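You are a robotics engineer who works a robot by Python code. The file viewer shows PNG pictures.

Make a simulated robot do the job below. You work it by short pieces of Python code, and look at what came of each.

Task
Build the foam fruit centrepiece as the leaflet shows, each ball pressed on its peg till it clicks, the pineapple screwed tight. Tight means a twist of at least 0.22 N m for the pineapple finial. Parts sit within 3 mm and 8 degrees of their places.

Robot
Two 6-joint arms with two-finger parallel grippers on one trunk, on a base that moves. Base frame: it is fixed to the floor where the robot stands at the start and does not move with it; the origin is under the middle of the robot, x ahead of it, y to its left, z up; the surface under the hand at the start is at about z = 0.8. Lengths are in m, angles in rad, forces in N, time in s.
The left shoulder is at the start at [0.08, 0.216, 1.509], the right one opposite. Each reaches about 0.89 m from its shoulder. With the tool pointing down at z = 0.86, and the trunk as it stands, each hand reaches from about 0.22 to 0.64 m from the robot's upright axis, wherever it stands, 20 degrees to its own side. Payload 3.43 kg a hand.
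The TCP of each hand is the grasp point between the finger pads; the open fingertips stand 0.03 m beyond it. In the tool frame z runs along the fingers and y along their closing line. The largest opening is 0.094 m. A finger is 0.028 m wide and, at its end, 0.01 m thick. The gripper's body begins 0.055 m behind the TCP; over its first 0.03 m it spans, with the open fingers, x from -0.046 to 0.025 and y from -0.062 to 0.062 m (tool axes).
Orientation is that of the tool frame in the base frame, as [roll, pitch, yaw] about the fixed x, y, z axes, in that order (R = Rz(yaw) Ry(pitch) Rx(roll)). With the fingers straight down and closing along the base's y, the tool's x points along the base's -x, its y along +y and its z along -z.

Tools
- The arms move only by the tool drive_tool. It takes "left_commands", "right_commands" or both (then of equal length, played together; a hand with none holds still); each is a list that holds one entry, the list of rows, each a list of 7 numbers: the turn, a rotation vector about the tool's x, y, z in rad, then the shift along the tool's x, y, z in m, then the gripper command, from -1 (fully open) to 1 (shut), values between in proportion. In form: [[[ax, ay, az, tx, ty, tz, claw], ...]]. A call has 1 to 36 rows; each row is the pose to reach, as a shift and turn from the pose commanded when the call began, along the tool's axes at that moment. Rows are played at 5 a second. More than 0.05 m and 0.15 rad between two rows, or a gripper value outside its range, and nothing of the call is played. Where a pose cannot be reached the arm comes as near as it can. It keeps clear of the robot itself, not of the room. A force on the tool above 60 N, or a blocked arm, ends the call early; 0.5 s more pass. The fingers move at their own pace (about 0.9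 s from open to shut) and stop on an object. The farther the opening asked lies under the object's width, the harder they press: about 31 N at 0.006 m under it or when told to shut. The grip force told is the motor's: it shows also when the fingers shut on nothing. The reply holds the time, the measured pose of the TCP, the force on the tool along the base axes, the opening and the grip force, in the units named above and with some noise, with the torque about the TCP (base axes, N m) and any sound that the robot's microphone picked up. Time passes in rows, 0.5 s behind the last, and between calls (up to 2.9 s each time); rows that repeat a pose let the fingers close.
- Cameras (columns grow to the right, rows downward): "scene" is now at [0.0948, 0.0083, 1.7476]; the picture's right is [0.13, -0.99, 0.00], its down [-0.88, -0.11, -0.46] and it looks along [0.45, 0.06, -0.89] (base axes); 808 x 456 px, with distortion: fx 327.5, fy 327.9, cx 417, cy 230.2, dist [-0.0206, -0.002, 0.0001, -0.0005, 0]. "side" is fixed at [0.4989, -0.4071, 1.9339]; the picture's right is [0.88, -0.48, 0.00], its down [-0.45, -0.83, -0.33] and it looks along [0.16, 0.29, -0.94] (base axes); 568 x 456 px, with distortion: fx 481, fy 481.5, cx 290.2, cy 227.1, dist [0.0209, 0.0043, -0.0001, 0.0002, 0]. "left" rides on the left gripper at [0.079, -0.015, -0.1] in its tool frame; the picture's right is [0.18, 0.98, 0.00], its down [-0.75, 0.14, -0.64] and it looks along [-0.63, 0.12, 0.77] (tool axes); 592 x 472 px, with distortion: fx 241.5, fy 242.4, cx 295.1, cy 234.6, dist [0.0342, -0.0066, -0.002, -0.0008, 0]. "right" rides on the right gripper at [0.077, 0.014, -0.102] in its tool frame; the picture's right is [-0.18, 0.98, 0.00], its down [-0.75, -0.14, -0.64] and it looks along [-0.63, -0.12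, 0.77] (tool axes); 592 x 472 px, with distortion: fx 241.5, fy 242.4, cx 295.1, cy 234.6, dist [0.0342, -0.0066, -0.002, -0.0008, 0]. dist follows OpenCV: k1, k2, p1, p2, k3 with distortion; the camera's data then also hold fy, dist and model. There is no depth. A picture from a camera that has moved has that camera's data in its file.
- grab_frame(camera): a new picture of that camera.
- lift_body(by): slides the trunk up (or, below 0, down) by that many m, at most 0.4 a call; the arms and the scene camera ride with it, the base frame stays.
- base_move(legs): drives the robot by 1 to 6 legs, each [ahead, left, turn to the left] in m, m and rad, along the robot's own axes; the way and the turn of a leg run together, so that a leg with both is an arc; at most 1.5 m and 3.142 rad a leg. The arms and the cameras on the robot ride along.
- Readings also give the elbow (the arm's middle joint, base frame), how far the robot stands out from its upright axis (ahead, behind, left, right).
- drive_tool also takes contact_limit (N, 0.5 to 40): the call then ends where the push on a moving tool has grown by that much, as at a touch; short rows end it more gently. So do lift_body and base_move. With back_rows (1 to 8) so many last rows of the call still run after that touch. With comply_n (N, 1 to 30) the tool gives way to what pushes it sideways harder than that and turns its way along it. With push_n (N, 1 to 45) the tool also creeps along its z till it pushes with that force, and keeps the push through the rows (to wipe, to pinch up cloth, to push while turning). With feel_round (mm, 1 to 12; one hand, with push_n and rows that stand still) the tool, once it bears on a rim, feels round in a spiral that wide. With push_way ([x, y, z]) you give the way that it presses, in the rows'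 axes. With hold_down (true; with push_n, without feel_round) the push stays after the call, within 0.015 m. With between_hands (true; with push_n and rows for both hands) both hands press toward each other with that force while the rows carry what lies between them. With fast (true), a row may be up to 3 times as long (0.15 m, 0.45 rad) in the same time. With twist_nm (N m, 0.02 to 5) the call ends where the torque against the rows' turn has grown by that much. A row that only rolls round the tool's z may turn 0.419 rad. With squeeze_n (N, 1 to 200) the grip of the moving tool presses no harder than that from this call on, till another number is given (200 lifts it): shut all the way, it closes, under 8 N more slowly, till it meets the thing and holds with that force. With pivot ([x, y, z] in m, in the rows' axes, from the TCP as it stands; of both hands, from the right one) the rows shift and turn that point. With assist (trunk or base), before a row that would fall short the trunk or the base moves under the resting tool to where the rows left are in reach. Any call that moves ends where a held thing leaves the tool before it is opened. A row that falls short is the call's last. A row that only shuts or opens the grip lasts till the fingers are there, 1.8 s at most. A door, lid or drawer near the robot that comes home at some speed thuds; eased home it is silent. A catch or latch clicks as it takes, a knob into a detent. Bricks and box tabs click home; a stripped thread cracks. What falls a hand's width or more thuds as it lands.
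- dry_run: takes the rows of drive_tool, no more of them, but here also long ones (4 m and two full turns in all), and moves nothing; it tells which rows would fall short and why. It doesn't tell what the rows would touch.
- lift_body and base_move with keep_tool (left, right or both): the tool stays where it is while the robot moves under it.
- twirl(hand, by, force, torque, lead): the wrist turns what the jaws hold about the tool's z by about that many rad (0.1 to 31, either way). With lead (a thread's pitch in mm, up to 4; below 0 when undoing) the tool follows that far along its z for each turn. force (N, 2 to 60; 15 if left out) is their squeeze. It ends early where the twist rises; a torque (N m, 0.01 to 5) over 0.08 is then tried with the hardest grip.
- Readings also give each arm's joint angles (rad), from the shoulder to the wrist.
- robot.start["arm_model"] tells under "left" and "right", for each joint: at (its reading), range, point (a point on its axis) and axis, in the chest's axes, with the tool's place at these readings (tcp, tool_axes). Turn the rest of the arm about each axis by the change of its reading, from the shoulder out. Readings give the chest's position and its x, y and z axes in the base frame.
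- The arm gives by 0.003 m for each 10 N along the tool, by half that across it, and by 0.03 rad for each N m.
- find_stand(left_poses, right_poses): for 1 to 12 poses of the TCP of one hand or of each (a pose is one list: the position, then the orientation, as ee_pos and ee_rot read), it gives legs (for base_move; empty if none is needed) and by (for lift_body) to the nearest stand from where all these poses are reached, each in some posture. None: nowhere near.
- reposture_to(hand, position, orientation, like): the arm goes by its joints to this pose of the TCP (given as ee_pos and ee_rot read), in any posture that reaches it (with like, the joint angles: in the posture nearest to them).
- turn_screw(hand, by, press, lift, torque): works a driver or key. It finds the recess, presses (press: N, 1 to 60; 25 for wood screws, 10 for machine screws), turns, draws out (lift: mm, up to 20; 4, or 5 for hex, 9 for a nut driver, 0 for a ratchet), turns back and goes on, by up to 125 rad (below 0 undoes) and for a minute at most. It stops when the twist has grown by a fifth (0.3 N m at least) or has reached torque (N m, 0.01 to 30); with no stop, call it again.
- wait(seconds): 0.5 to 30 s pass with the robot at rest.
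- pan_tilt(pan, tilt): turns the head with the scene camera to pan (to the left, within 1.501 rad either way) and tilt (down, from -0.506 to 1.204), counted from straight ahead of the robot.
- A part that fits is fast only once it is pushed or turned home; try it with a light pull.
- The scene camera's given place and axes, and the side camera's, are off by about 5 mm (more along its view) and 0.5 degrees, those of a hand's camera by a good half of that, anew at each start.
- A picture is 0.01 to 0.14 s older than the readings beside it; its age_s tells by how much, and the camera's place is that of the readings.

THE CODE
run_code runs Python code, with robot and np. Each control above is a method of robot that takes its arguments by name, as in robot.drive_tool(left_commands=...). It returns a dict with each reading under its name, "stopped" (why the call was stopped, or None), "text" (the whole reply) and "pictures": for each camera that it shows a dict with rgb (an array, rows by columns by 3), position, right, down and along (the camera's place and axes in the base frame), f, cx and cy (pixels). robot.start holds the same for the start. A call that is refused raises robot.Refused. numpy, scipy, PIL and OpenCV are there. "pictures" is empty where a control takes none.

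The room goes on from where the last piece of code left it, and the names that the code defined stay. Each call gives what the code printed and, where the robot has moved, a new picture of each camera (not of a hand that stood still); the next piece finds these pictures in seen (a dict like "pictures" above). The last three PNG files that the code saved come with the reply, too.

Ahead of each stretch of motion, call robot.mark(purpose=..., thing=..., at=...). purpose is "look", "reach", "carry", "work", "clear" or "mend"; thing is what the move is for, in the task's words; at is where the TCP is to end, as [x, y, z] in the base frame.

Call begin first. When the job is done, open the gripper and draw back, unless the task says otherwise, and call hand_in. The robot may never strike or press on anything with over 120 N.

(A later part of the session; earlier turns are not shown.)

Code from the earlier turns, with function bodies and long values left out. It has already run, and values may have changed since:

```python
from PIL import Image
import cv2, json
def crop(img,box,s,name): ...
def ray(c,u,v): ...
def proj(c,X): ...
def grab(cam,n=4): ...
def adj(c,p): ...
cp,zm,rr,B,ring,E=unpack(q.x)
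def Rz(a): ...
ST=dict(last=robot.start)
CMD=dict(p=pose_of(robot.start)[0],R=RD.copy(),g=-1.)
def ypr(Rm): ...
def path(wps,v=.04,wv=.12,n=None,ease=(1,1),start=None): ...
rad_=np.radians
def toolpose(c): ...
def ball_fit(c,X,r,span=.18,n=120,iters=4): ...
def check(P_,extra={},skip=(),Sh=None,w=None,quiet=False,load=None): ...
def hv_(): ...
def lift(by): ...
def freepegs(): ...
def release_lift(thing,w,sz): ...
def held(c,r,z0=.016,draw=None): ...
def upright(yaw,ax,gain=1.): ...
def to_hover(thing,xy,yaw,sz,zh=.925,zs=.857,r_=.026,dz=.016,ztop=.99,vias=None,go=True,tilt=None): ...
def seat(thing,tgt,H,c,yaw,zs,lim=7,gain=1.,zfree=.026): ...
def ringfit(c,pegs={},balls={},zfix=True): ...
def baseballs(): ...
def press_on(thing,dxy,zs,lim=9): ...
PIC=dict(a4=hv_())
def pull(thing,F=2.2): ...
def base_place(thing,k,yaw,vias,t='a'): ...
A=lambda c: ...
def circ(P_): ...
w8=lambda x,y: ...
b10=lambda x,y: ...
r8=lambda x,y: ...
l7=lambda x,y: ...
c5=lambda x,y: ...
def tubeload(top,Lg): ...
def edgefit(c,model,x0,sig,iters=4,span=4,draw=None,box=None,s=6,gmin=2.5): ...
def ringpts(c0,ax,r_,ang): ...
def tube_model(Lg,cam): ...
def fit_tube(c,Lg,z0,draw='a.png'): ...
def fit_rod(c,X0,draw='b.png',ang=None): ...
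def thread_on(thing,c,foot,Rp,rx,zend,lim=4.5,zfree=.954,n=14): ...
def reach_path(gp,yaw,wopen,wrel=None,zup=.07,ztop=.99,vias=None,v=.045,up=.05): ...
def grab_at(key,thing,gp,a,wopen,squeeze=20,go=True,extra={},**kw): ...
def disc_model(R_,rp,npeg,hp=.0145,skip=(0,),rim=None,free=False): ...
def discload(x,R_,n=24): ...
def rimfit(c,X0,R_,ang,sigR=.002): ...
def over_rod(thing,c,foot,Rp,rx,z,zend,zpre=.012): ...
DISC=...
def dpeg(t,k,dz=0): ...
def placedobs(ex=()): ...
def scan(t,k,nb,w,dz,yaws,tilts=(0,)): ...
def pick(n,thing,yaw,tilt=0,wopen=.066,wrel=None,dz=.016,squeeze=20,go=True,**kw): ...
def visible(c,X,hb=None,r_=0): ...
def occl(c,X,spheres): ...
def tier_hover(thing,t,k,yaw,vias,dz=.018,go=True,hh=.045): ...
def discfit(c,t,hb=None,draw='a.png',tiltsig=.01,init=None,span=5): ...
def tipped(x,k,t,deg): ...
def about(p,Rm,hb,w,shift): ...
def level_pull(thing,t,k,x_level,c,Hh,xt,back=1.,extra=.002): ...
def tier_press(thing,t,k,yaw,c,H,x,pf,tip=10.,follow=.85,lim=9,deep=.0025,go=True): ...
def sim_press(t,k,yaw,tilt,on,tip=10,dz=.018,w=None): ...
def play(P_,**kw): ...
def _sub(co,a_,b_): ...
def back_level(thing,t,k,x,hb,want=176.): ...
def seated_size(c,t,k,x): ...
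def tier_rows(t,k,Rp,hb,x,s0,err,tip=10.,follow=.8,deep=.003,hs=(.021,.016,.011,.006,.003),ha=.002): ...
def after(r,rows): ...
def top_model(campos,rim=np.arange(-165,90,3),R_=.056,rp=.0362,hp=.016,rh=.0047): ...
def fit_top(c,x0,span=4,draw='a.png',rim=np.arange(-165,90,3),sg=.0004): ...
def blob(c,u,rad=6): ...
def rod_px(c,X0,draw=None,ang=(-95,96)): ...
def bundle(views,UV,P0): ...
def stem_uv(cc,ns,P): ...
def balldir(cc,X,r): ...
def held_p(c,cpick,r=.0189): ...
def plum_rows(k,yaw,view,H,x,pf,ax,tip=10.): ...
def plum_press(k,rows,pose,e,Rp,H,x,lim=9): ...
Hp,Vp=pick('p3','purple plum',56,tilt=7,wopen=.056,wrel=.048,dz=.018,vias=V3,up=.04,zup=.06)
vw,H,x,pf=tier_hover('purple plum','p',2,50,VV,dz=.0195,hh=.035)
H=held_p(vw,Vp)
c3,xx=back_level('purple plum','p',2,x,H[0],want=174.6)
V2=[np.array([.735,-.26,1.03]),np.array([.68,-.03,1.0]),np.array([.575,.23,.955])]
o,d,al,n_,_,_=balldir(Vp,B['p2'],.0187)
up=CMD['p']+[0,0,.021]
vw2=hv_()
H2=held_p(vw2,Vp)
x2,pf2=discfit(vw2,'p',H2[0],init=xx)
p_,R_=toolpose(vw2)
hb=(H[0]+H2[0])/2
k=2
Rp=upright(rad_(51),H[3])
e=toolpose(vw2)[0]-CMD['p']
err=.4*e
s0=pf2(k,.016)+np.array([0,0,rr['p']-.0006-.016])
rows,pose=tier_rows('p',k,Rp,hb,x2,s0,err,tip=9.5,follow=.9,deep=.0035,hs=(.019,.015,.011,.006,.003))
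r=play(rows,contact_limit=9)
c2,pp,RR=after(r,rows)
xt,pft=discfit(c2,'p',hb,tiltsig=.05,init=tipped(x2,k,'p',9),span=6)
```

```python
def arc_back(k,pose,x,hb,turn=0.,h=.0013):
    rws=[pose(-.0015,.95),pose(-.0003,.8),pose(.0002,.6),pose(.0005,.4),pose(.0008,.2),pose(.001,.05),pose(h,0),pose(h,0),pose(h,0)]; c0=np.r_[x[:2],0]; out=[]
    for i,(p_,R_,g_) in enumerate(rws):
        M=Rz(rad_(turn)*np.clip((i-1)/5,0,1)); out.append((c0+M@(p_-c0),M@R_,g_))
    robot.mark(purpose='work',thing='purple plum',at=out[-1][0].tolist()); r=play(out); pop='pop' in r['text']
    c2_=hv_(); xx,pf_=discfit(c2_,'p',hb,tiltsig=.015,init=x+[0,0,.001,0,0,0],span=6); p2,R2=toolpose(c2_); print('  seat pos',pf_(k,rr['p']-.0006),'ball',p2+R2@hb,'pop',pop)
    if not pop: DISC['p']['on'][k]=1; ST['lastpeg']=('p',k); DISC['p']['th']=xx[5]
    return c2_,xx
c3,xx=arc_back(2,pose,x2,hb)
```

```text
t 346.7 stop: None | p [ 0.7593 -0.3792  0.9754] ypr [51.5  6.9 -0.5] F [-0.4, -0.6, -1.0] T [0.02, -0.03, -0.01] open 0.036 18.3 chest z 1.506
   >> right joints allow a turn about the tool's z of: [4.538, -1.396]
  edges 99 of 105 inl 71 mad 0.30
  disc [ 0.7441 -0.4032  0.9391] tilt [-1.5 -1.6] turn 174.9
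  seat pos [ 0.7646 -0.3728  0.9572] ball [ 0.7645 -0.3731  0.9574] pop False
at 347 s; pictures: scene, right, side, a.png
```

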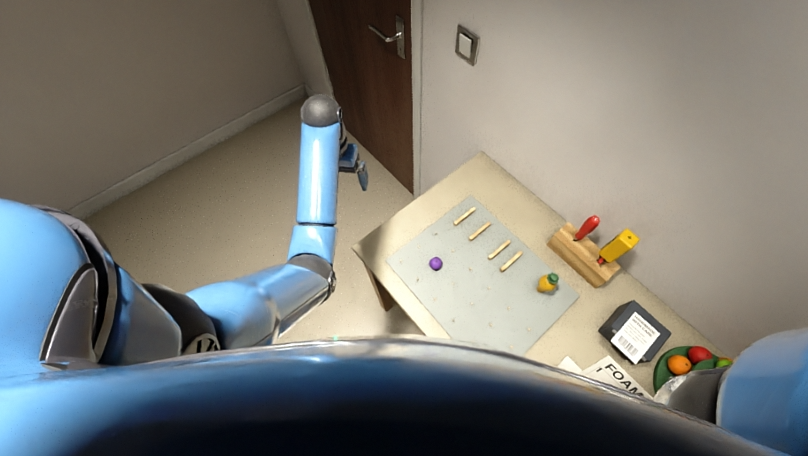

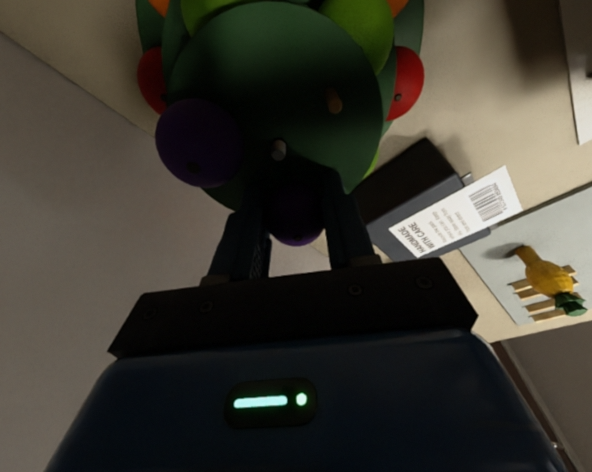

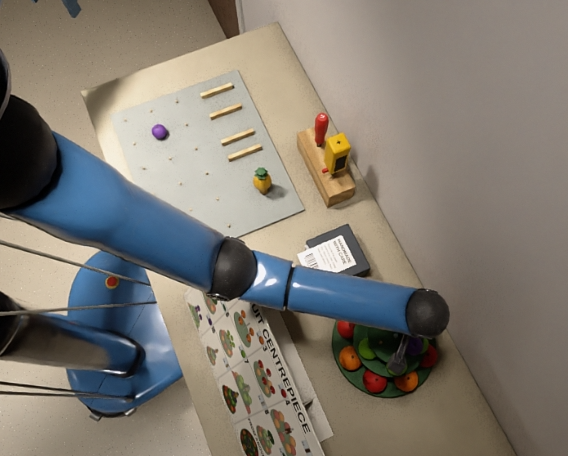

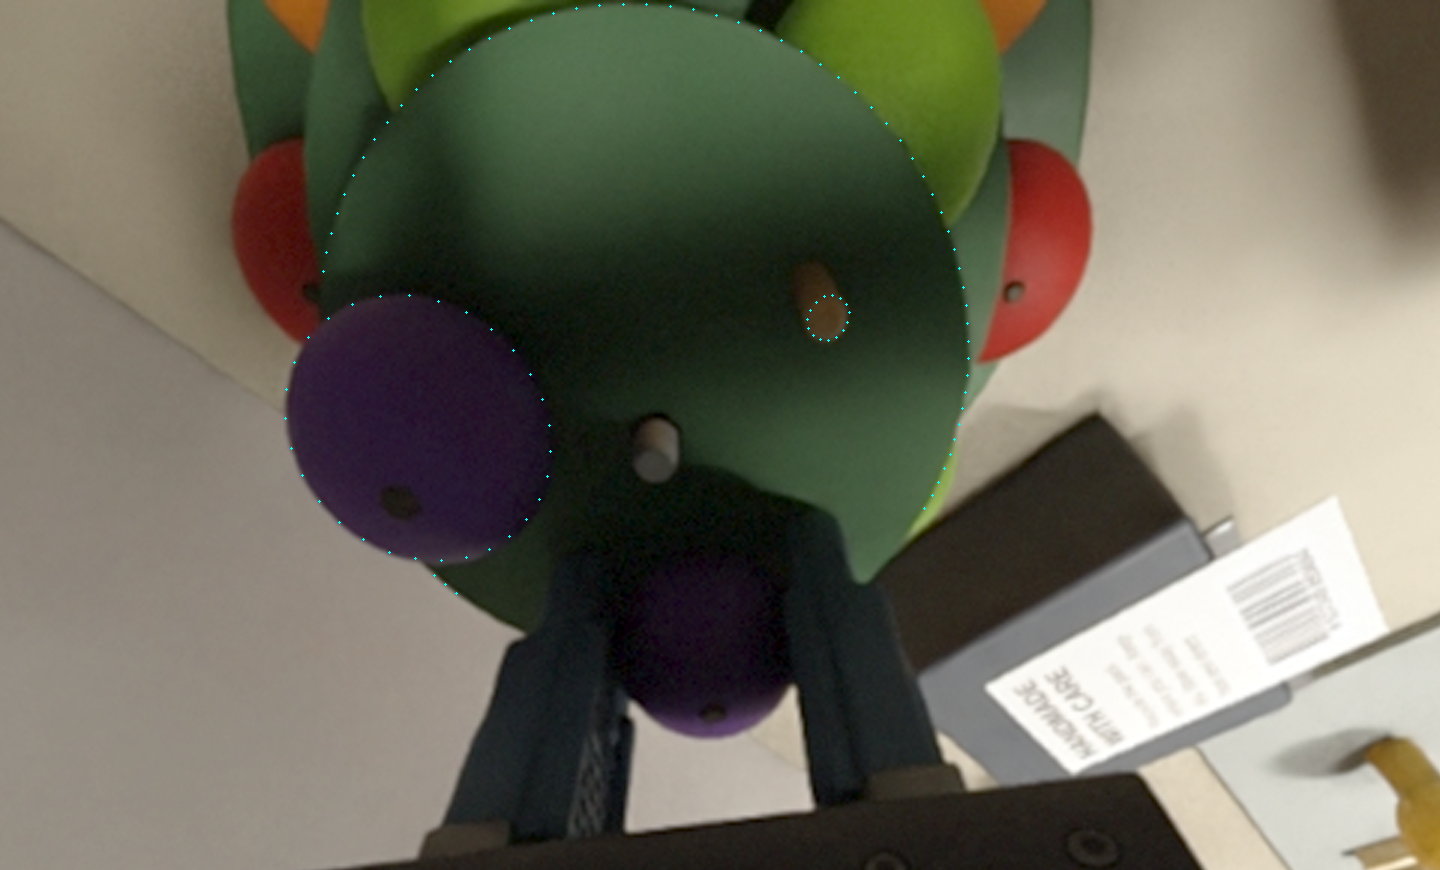

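```python
e=toolpose(c3)[0]-CMD['p']; print(e); CMD['p']=CMD['p']+.4*e
B['p2']=np.array([.5172,.3372,.8231])
Hp,Vp=pick('p2','purple plum',20,tilt=0,wopen=.056,wrel=.048,dz=.0185,vias=V2,up=.04,zup=.06)
sd=grab('side',3); crop(sd['rgb'],(320,280,450,410),8,'b.png')
```

```text
[-0.0008 -0.0009 -0.0002]
23 rows; clear {'rod': (0.024, 0), 'tube': (0.03, 0), 'pine': (0.035, 12), 'table': (0.009, 22), 'on_l': (0.034, 0), 'TOP': (0.018, 0), 'on_p': (0.017, 0), 'pegs_p': (0.037, 0)} reach 0.630 q1 1.36 q4 1.98 q6 -1.90 q7 -1.59..0.83
t 353.5 stop: None | p [0.5143 0.3368 0.8422] ypr [20.4 -0.4 -0.1] F [-0.4, -0.2, 0.6] T [0.02, -0.02, 0.02] open 0.0364 18.5 chest z 1.506
   >> right joints allow a turn about the tool's z of: [2.094, -3.84]
pose err [-3.3 -0.4  0.5]
held [ 2.8 -1.  15.7] inl 54 stem lean deg [-7.8  5.8]
at 354 s; pictures: scene, right, side, b.png
```

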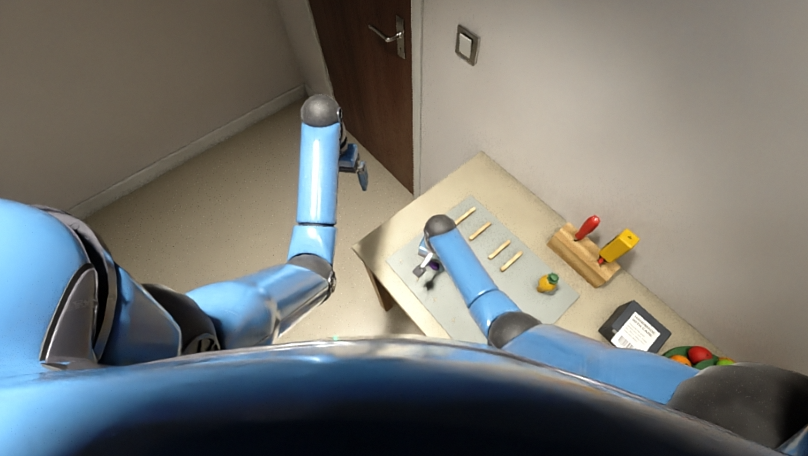

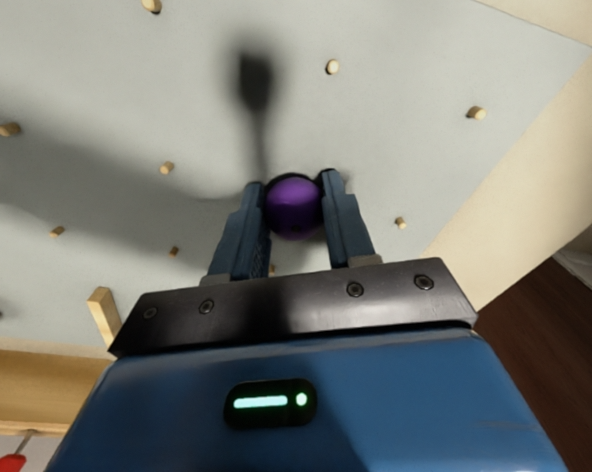

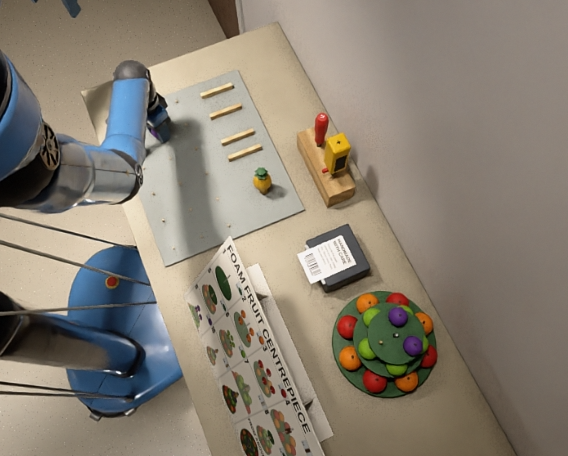

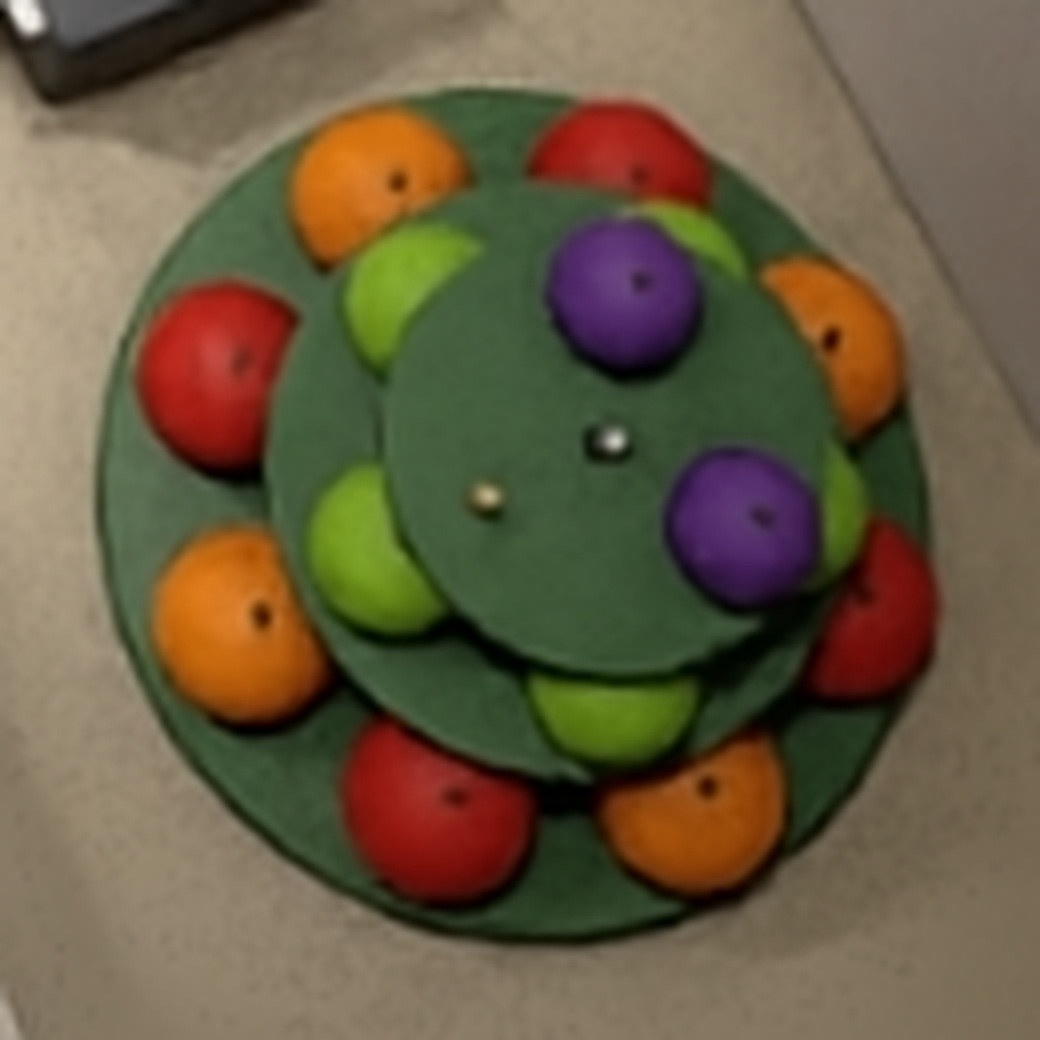

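```python
CMD['p']=CMD['p']+.7*(toolpose(Vp)[0]-CMD['p']); CMD['R']=Rz(rad_(.2))@CMD['R']
VV=[np.array([.575,.23,.965]),np.array([.68,-.03,1.01]),np.array([.703,-.31,1.035])]
vw,H,x,pf=tier_hover('purple plum','p',0,-4,VV,dz=.0195,hh=.035)
H=held_p(vw,Vp); crop((255*(vw['rgb']/255.)**.6).astype(np.uint8),(230,150,370,260),7,'b.png')
```

```text
22 rows; clear {'pine': (0.044, 8), 'table': (0.022, 0), 'on_p': (0.038, 21), 'pegs_p': (0.044, 20), 'L_pine': (0.042, 9), 'L_on_p': (0.042, 20), 'L_pegs_p': (0.033, 21)} reach 0.619 q1 1.41 q4 1.97 q6 -1.96 q7 -0.69..0.83
5 rows; clear {'rod': (0.026, 4), 'on_l': (0.024, 4), 'TOP': (0.005, 4), 'on_p': (0.021, 3)} reach 0.593 q1 1.41 q4 1.41 q6 -1.82 q7 -0.69..-0.69
t 358.4 stop: None | p [ 0.7094 -0.4041  1.029 ] ypr [-4.   0.1 -0.1] F [-0.6, 0.2, -0.5] T [0.04, -0.01, 0.01] open 0.0364 18.4 chest z 1.506
   >> right joints allow a turn about the tool's z of: [3.665, -2.269]
pose err [-0.  -1.9  1.4]
held [-2.  -0.  18.7] inl 74 stem lean deg [0.6 2.2]
  edges 25 of 26 inl 22 mad 0.19
  disc [ 0.7454 -0.4052  0.9383] tilt [-0.  0.] turn 174.3
  peg [ 0.709  -0.4016  0.9543] off [1.  0.3 0. ]
held [-2.5 -0.1 19.4] inl 74 stem px [295.  228.5] expected [294.4 228.8] lean [0.5 1.1]
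at 358 s; pictures: scene, right, side, a.png, b.png
```

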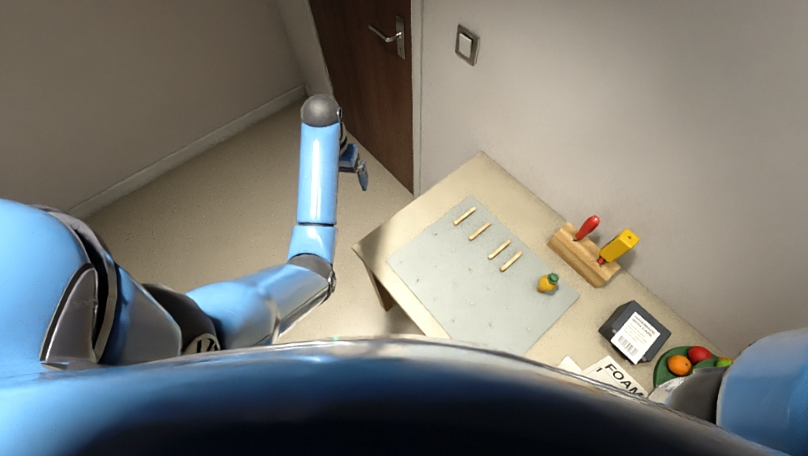

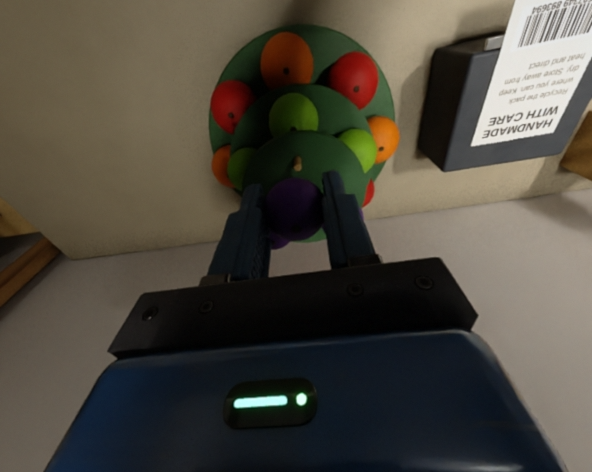

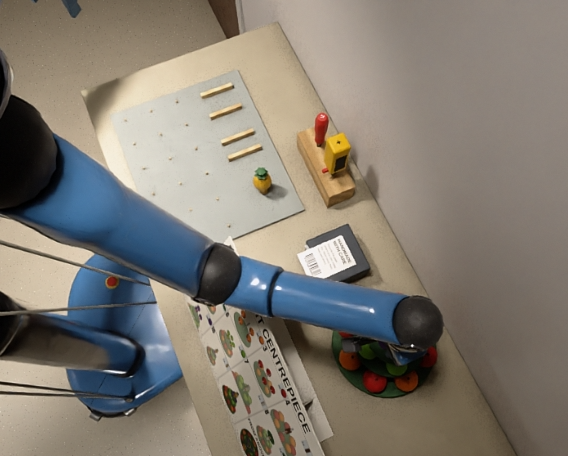

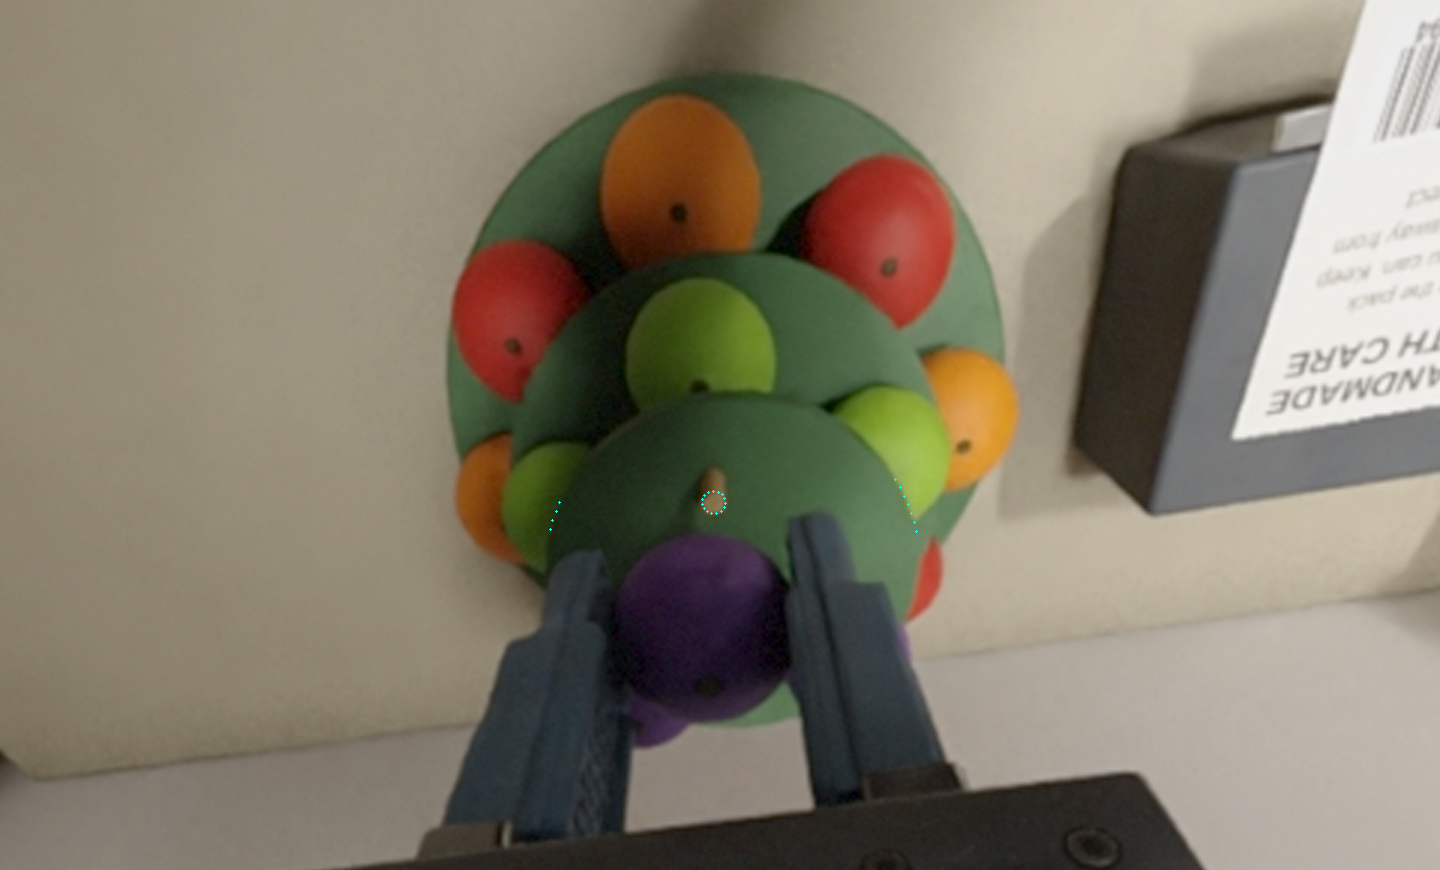

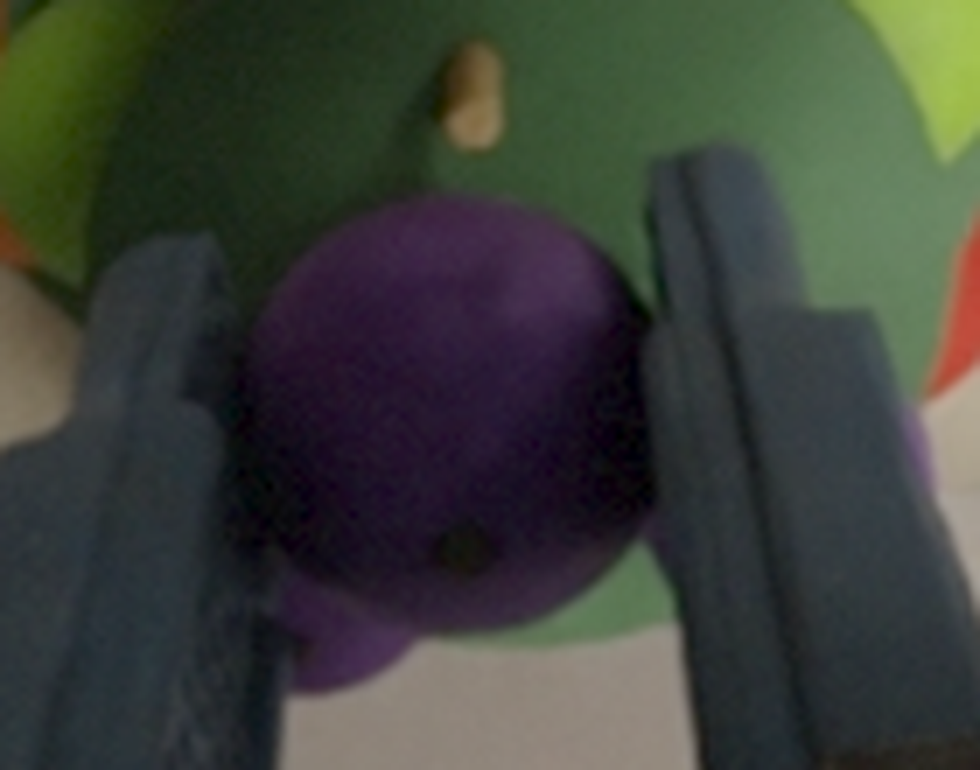

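```python
ca=A(vw)
for nm,u,z in (('orange',(286.0,70.7),.8661),('lime',(293.6,128.7),.9233)):
    uu=blob(vw,u,rad=4) if nm=='orange' else np.array(u); o,d=ray(ca,*uu); X=o+d*(z-o[2])/d[2]; print(nm,X,np.degrees(np.arctan2(X[1]-x[1],X[0]-x[0])))
k=0; hb=H[0]; Rp=upright(rad_(-5),H[3]); e=toolpose(vw)[0]-CMD['p']; err=.4*e; err[2]=0
s0=pf(k,.016)+np.array([0,0,rr['p']-.0006-.016]); rows,pose=tier_rows('p',k,Rp,hb,x,s0,err,tip=9.5,follow=.9,deep=.0033)
m,qs,Dd=check(rows,{k_:v for k_,v in placedobs([('p',k)]).items() if k_.startswith('on_')},w=.037,skip=('tube',))
assert min(v[0] for v in m.values())>.005
r,c2,xt=plum_press(0,rows,pose,e,Rp,H,x)
```

```text
orange [ 0.6576 -0.3988  0.8661] 175.85867400942382
lime [ 0.6903 -0.3999  0.9233] 174.46573467394336
11 rows; clear {'rod': (0.024, 5), 'on_l': (0.016, 10), 'on_p': (0.024, 4)} reach 0.588 q1 1.46 q4 1.39 q6 -1.74 q7 -0.72..-0.67
t 359.6 stop: None | p [ 0.707  -0.3989  1.0003] ypr [-5.  -0.3 -0.3] F [-0.1, -0.3, 0.2] T [-0.02, 0.0, 0.02] open 0.0364 18.2 chest z 1.506
   >> right joints allow a turn about the tool's z of: [3.665, -2.269]
t 362.5 stop: stopped in row 11 (right hand): the force on the tool changed by as much as was asked; the commanded pose now lies on the row's line, as far along as the tool got | p [ 0.701  -0.3998  0.9716] ypr [-4.9  8.3 -0.4] F [-0.4, -0.4, 2.8] T [0.01, -0.03, -0.02] open 0.0364 18.2 chest z 1.5067
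   >> right joints allow a turn about the tool's z of: [3.665, -2.269] | heard: snap | stopped in row 11 (right hand): the force on the tool changed by as much as was asked; the commanded pose now lies on the row's line, as far along as the tool got
Traceback (most recent call last):
  File "code116", line 7, in plum_press
    xt,pft=discfit(c2,'p',hb,tiltsig=.05,init=tipped(x,k,'p',9),span=6)
           ~~~~~~~^^^^^^^^^^^^^^^^^^^^^^^^^^^^^^^^^^^^^^^^^^^^^^^^^^^^^
  File "code69", line 17, in discfit
    x=edgefit(ca,m,x0,[.004,.004,.0012,tiltsig,tiltsig,.06],span=span,iters=5,draw=draw,box=(60,0,540,290),s=3)
  File "code56", line 6, in edgefit
    X,X2=model(x); u=proj(c,X); t=proj(c,X2)-u; t/=np.linalg.norm(t,axis=1)[:,None]; nrm=np.c_[-t[:,1],t[:,0]]
                     ~~~~^^^^^
  File "code2", line 13, in proj
    p,_=cv2.projectPoints(Y,np.zeros(3),np.zeros(3),K_of(c),np.array(c['dist'],float)); return p[:,0,:]
                                                                                               ~^^^^^^^
TypeError: 'NoneType' object is not subscriptable
at 363 s; pictures: scene, right, side
```

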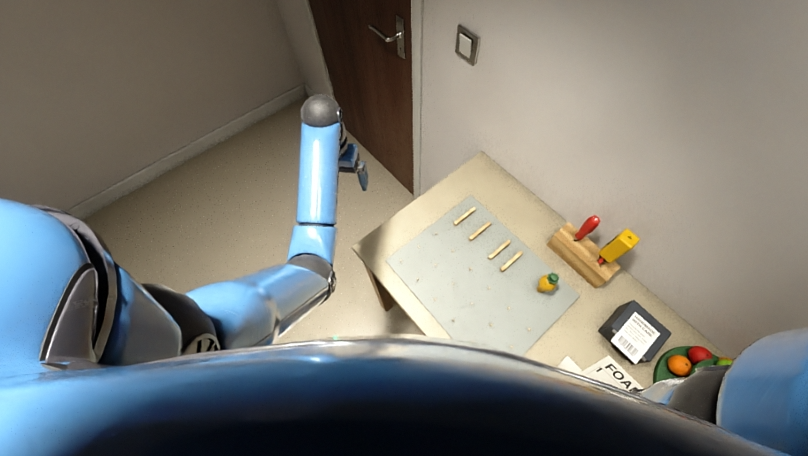

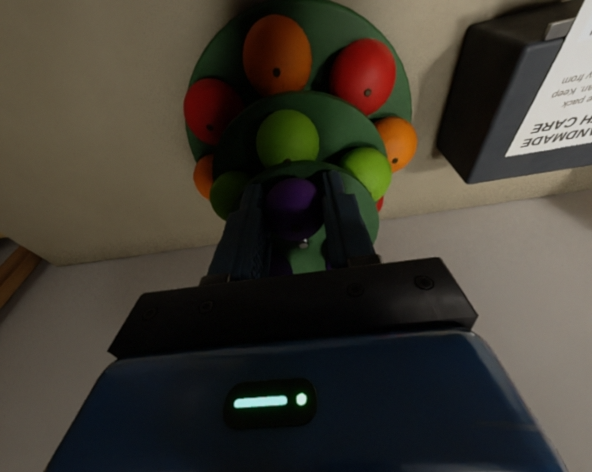

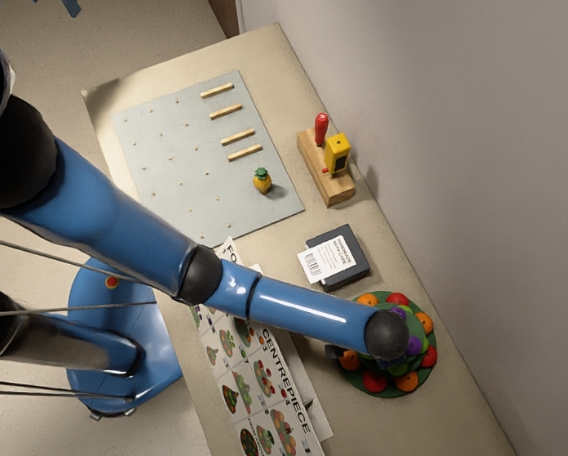

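```python
c2=hv_(); pp,RR=toolpose(c2); bw=pp+RR@hb; print('ball',bw,'planned',rows[-1][0]+rows[-1][1]@hb,'angle',np.degrees(np.arctan2(bw[1]-x[1],bw[0]-x[0])))
CMD['R']=rows[-1][1]; CMD['p']=np.r_[rows[-1][0][:2],pp[2]-.0008]; print(CMD['p'],rows[-1][0])
def arc_back0(k,pose,x,hb,turn=0.,h=.0013):
    rws=[pose(-.0005,.92),pose(0,.78),pose(.0002,.6),pose(.0005,.4),pose(.0008,.2),pose(.001,.05),pose(h,0),pose(h,0),pose(h,0)]; c0=np.r_[x[:2],0]; out=[]
    for i,(p_,R_,g_) in enumerate(rws):
        M=Rz(rad_(turn)*np.clip((i-1)/5,0,1)); out.append((c0+M@(p_-c0),M@R_,g_))
    robot.mark(purpose='work',thing='purple plum',at=out[-1][0].tolist()); r=play(out); pop='pop' in r['text']
    c2_=hv_(); p2,R2=toolpose(c2_); b=p2+R2@hb; print('ball',b,'angle',np.degrees(np.arctan2(b[1]-x[1],b[0]-x[0])),'pop',pop)
    if not pop: DISC['p']['on'][k]=1; ST['lastpeg']=('p',k)
    return c2_
ang=np.degrees(np.arctan2(bw[1]-x[1],bw[0]-x[0]))
c3=arc_back0(0,pose,x,hb,turn=float(np.clip(175.8-ang,-2,2)))
crop((255*(c3['rgb']/255.)**.6).astype(np.uint8),(170,0,430,280),4,'a.png')
```

```text
ball [ 0.7061 -0.4001  0.9526] planned [ 0.7071 -0.4006  0.9487] angle 172.6567265995841
[ 0.7019 -0.4     0.9706] [ 0.7019 -0.4     0.9675]
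t 364.4 stop: None | p [ 0.7063 -0.401   0.9759] ypr [-3.  -0.5 -0.1] F [-0.3, -0.6, -0.8] T [-0.02, 0.03, -0.02] open 0.0364 17.8 chest z 1.5074
   >> right joints allow a turn about the tool's z of: [3.665, -2.269]
ball [ 0.7084 -0.4007  0.9572] angle 173.0449899298287 pop False
at 364 s; pictures: scene, right, side, a.png
```

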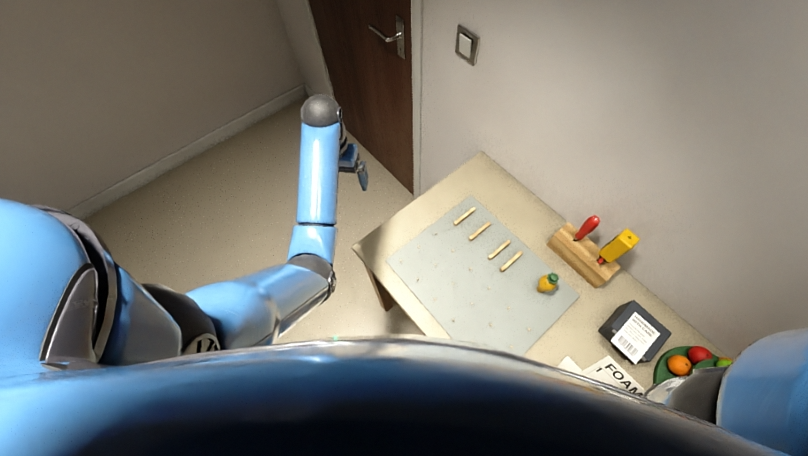

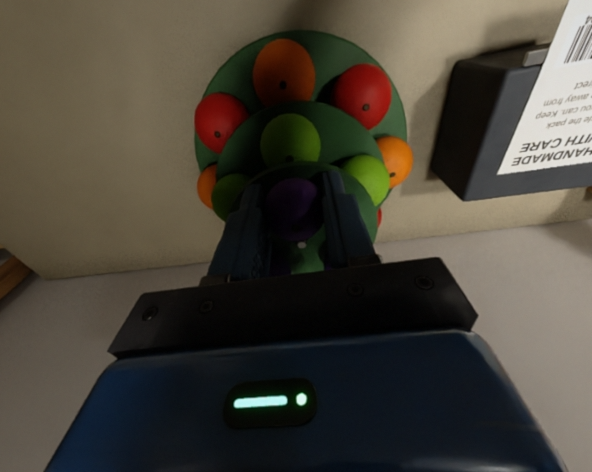

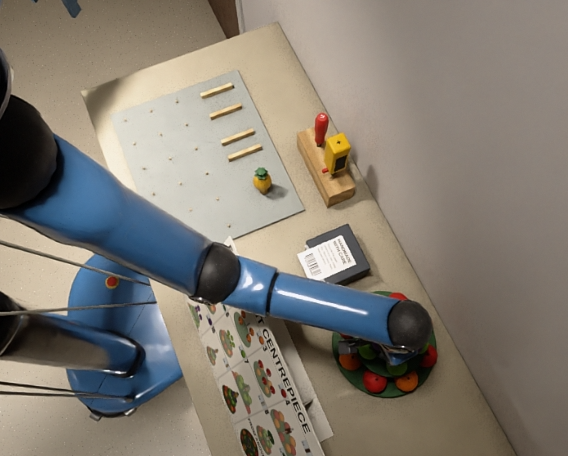

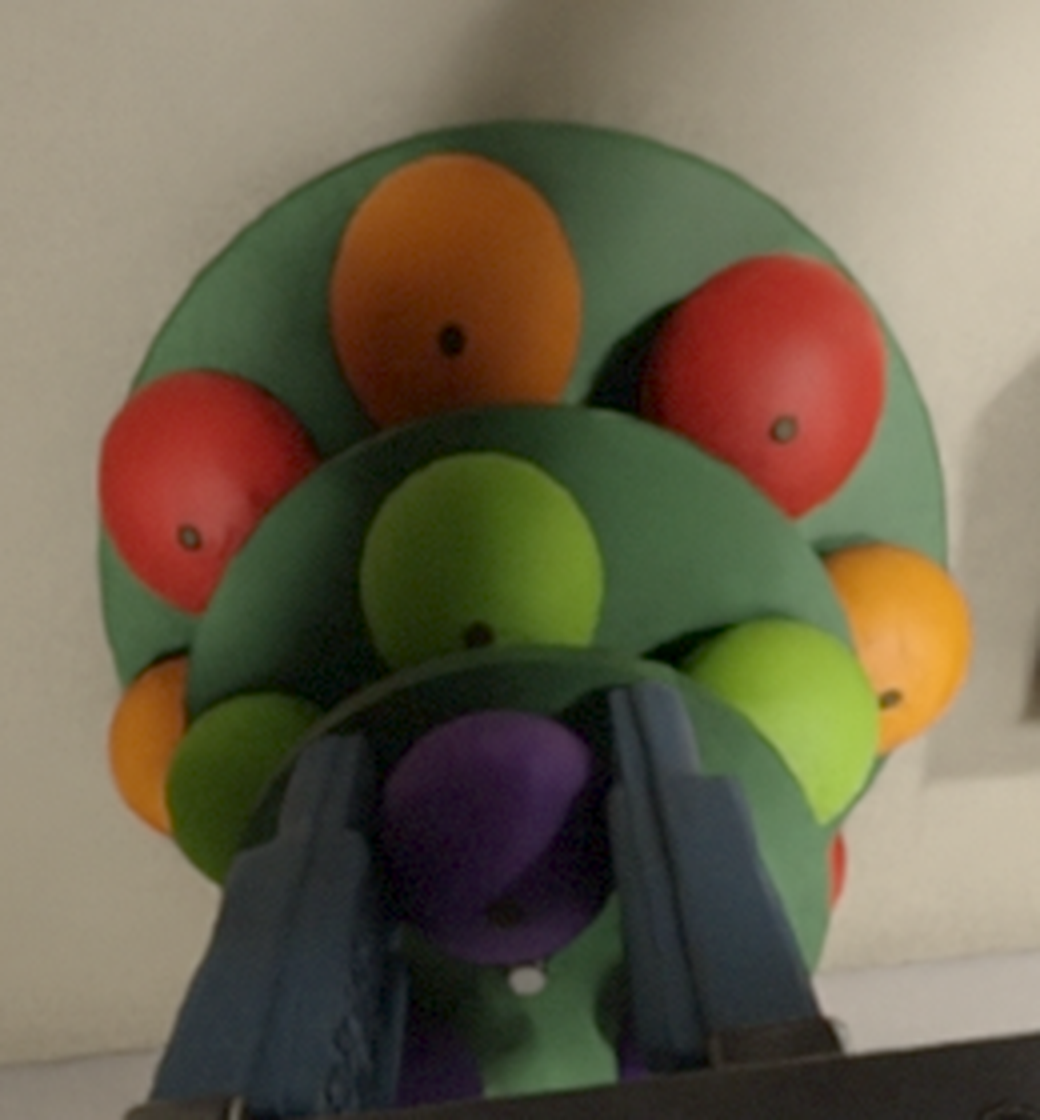

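```python
g=grab('right',5); c3b=dict(c3); c3b['rgb']=g['rgb']; ca=A(c3b)
def onz_(ca,u,z):
    o,d=ray(ca,*u); return o+d*(z-o[2])/d[2]
im=g['rgb'].astype(float).sum(2); ys,xs=np.mgrid[240:251,295:309]; w=np.clip(im[ys,xs]-.5*(im[ys,xs].max()+np.median(im[ys,xs])),0,None); ur=np.array([(w*xs).sum(),(w*ys).sum()])/w.sum()
Xrod=onz_(ca,ur,.9485); print('rod',ur,Xrod)
for nm,u,z,rad in (('orange',(283,85),.8661,5),('apple+',(366,107),.8661,5),('apple-',(217,134),.8661,4),('orange2',(392,174.5),.8661,4),('lime',(290,158.5),.9233,4)):
    uu=blob(c3b,u,rad=rad); X=onz_(ca,uu,z); print(nm,uu.round(1),X,'%.1f'%np.degrees(np.arctan2(*(X-Xrod)[1::-1])),'%.4f'%np.linalg.norm((X-Xrod)[:2]))
pp,RR=toolpose(c3); b=pp+RR@hb; print('plum','%.1f'%np.degrees(np.arctan2(*(b-Xrod)[1::-1])),np.linalg.norm((b-Xrod)[:2]))
for k in (0,1,4):
    d,al,pts,inl=ball_fit(ca,dpeg('l',k,.0208),.0218); X=ca['position']+d*(.9018-ca['position'][2])/d[2]; print('lime',k,inl.sum(),X,'%.1f'%(np.degrees(np.arctan2(*(X-Xrod)[1::-1]))-72*k))
```

```text
rod [301.4738 244.8387] [ 0.7453 -0.4046  0.9485]
orange [282.4  84.8] [ 0.6568 -0.3982  0.8661] 175.9 0.0887
apple+ [365.3 106.9] [ 0.6867 -0.3382  0.8661] 131.4 0.0885
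apple- [217. 134.] [ 0.6781 -0.4619  0.8661] -139.5 0.0883
orange2 [391.7 174.4] [ 0.7507 -0.3169  0.8661] 86.5 0.0878
lime [289.2 158.5] [ 0.6902 -0.4002  0.9233] 175.5 0.0552
plum 174.0 0.0371283992192793
lime 0 88 [ 0.6904 -0.4002  0.9018] 175.5
lime 1 59 [ 0.7232 -0.4549  0.9018] -185.7
lime 4 60 [ 0.7337 -0.352   0.9018] -185.6
at 364 s; pictures: none, as the robot has not moved
```

```python
PIC['vw2']=vw2; PIC['c3_0']=c3
sc=grab('scene',4); sd=grab('side',4)
allv={k:v for k,v in PIC.items()}
for k,v in list(globals().items()):
    if isinstance(v,dict) and 'rgb' in v and 'position' in v and not any(v is w for w in allv.values()): allv['g_'+k]=v
Xp=np.array([.681,.059,.865]); lst=[]
for k,cc in allv.items():
    if cc['rgb'].shape[1]!=592 or abs(cc['position'][2]-1.1)>.25 : continue
    try: ca=A(cc)
    except Exception: continue
    X3=np.array([Xp-[0,0,.055],Xp,Xp+[0,0,.05]])
    dep=(X3-ca['position'])@ca['along']; D_=np.linalg.norm(Xp-ca['position'])
    if dep.min()<.3*D_ or D_>.75: continue
    u=proj(ca,X3)
    if ((u[:,0]>0)&(u[:,0]<592)&(u[:,1]>0)&(u[:,1]<400)).all(): lst.append((D_,k,u[1].round()))
print(sorted(lst,key=lambda a:a[0]))
```

```text
[(np.float64(0.32100206048326035), 'g_Vm2', array([ 88., 317.])), (np.float64(0.36901349792914556), 'g_V1f', array([164., 300.])), (np.float64(0.42105329095231586), 'g_cl', array([139., 184.])), (np.float64(0.4214893694669645), 'g_Lc0', array([142., 184.])), (np.float64(0.42412595536296116), 'g_L', array([143., 186.])), (np.float64(0.4758146601503343), 'g_R', array([538., 118.])), (np.float64(0.4771823805566061), 'g_Rc0', array([537., 119.])), (np.float64(0.5417590550559889), 'vw2', array([549., 259.]))]
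at 364 s; pictures: none, as the robot has not moved
```

```python
def pcrop(cc,cam,X=np.array([.681,.059]),half=45,s=6,zs=np.arange(.805,.93,.01),gam=.6):
    ca=A(cc) if cam=='right' else adj(cc,cp[cam]); u0=proj(ca,np.r_[X,.865])[0]
    im=cv2.resize((255*(cc['rgb']/255.)**gam).astype(np.uint8),None,fx=s,fy=s,interpolation=cv2.INTER_CUBIC)
    for i,z in enumerate(zs):
        u=proj(ca,np.r_[X,z])[0]; cv2.circle(im,tuple(np.round((u+.5)*s-.5).astype(int)),2,(255,0,255) if i%5 else (0,255,255),-1)
    I=Image.fromarray(im); return I.crop((int((u0[0]-half)*s),int((u0[1]-half)*s),int((u0[0]+half)*s),int((u0[1]+half)*s))).resize((600,600))
print(cp.keys(),[(k,np.round(allv[k]['position'],3)) for k in ('g_Vm2','g_V1f','g_cl','g_R','vw2')])
T=[pcrop(allv['g_Vm2'],'right',half=70,s=5),pcrop(allv['g_V1f'],'right',half=55),pcrop(allv['g_cl'],'left' if 'left' in cp else 'right',half=40,s=8),pcrop(allv['g_R'],'right',half=40,s=8),pcrop(vw2,'right',half=50),pcrop(sd,'side',half=22,s=14)]
W=Image.new('RGB',(1800,1200))
for i,t_ in enumerate(T): W.paste(t_,(600*(i%3),600*(i//3)))
W.save('a.png')
```

```text
dict_keys(['side', 'left', 'scene', 'right']) [('g_Vm2', array([0.613, 0.342, 0.995])), ('g_V1f', array([0.366, 0.076, 1.051])), ('g_cl', array([0.475, 0.246, 1.178])), ('g_R', array([ 0.533, -0.235,  1.208])), ('vw2', array([ 0.69 , -0.434,  1.088]))]
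at 364 s; pictures: a.png
```

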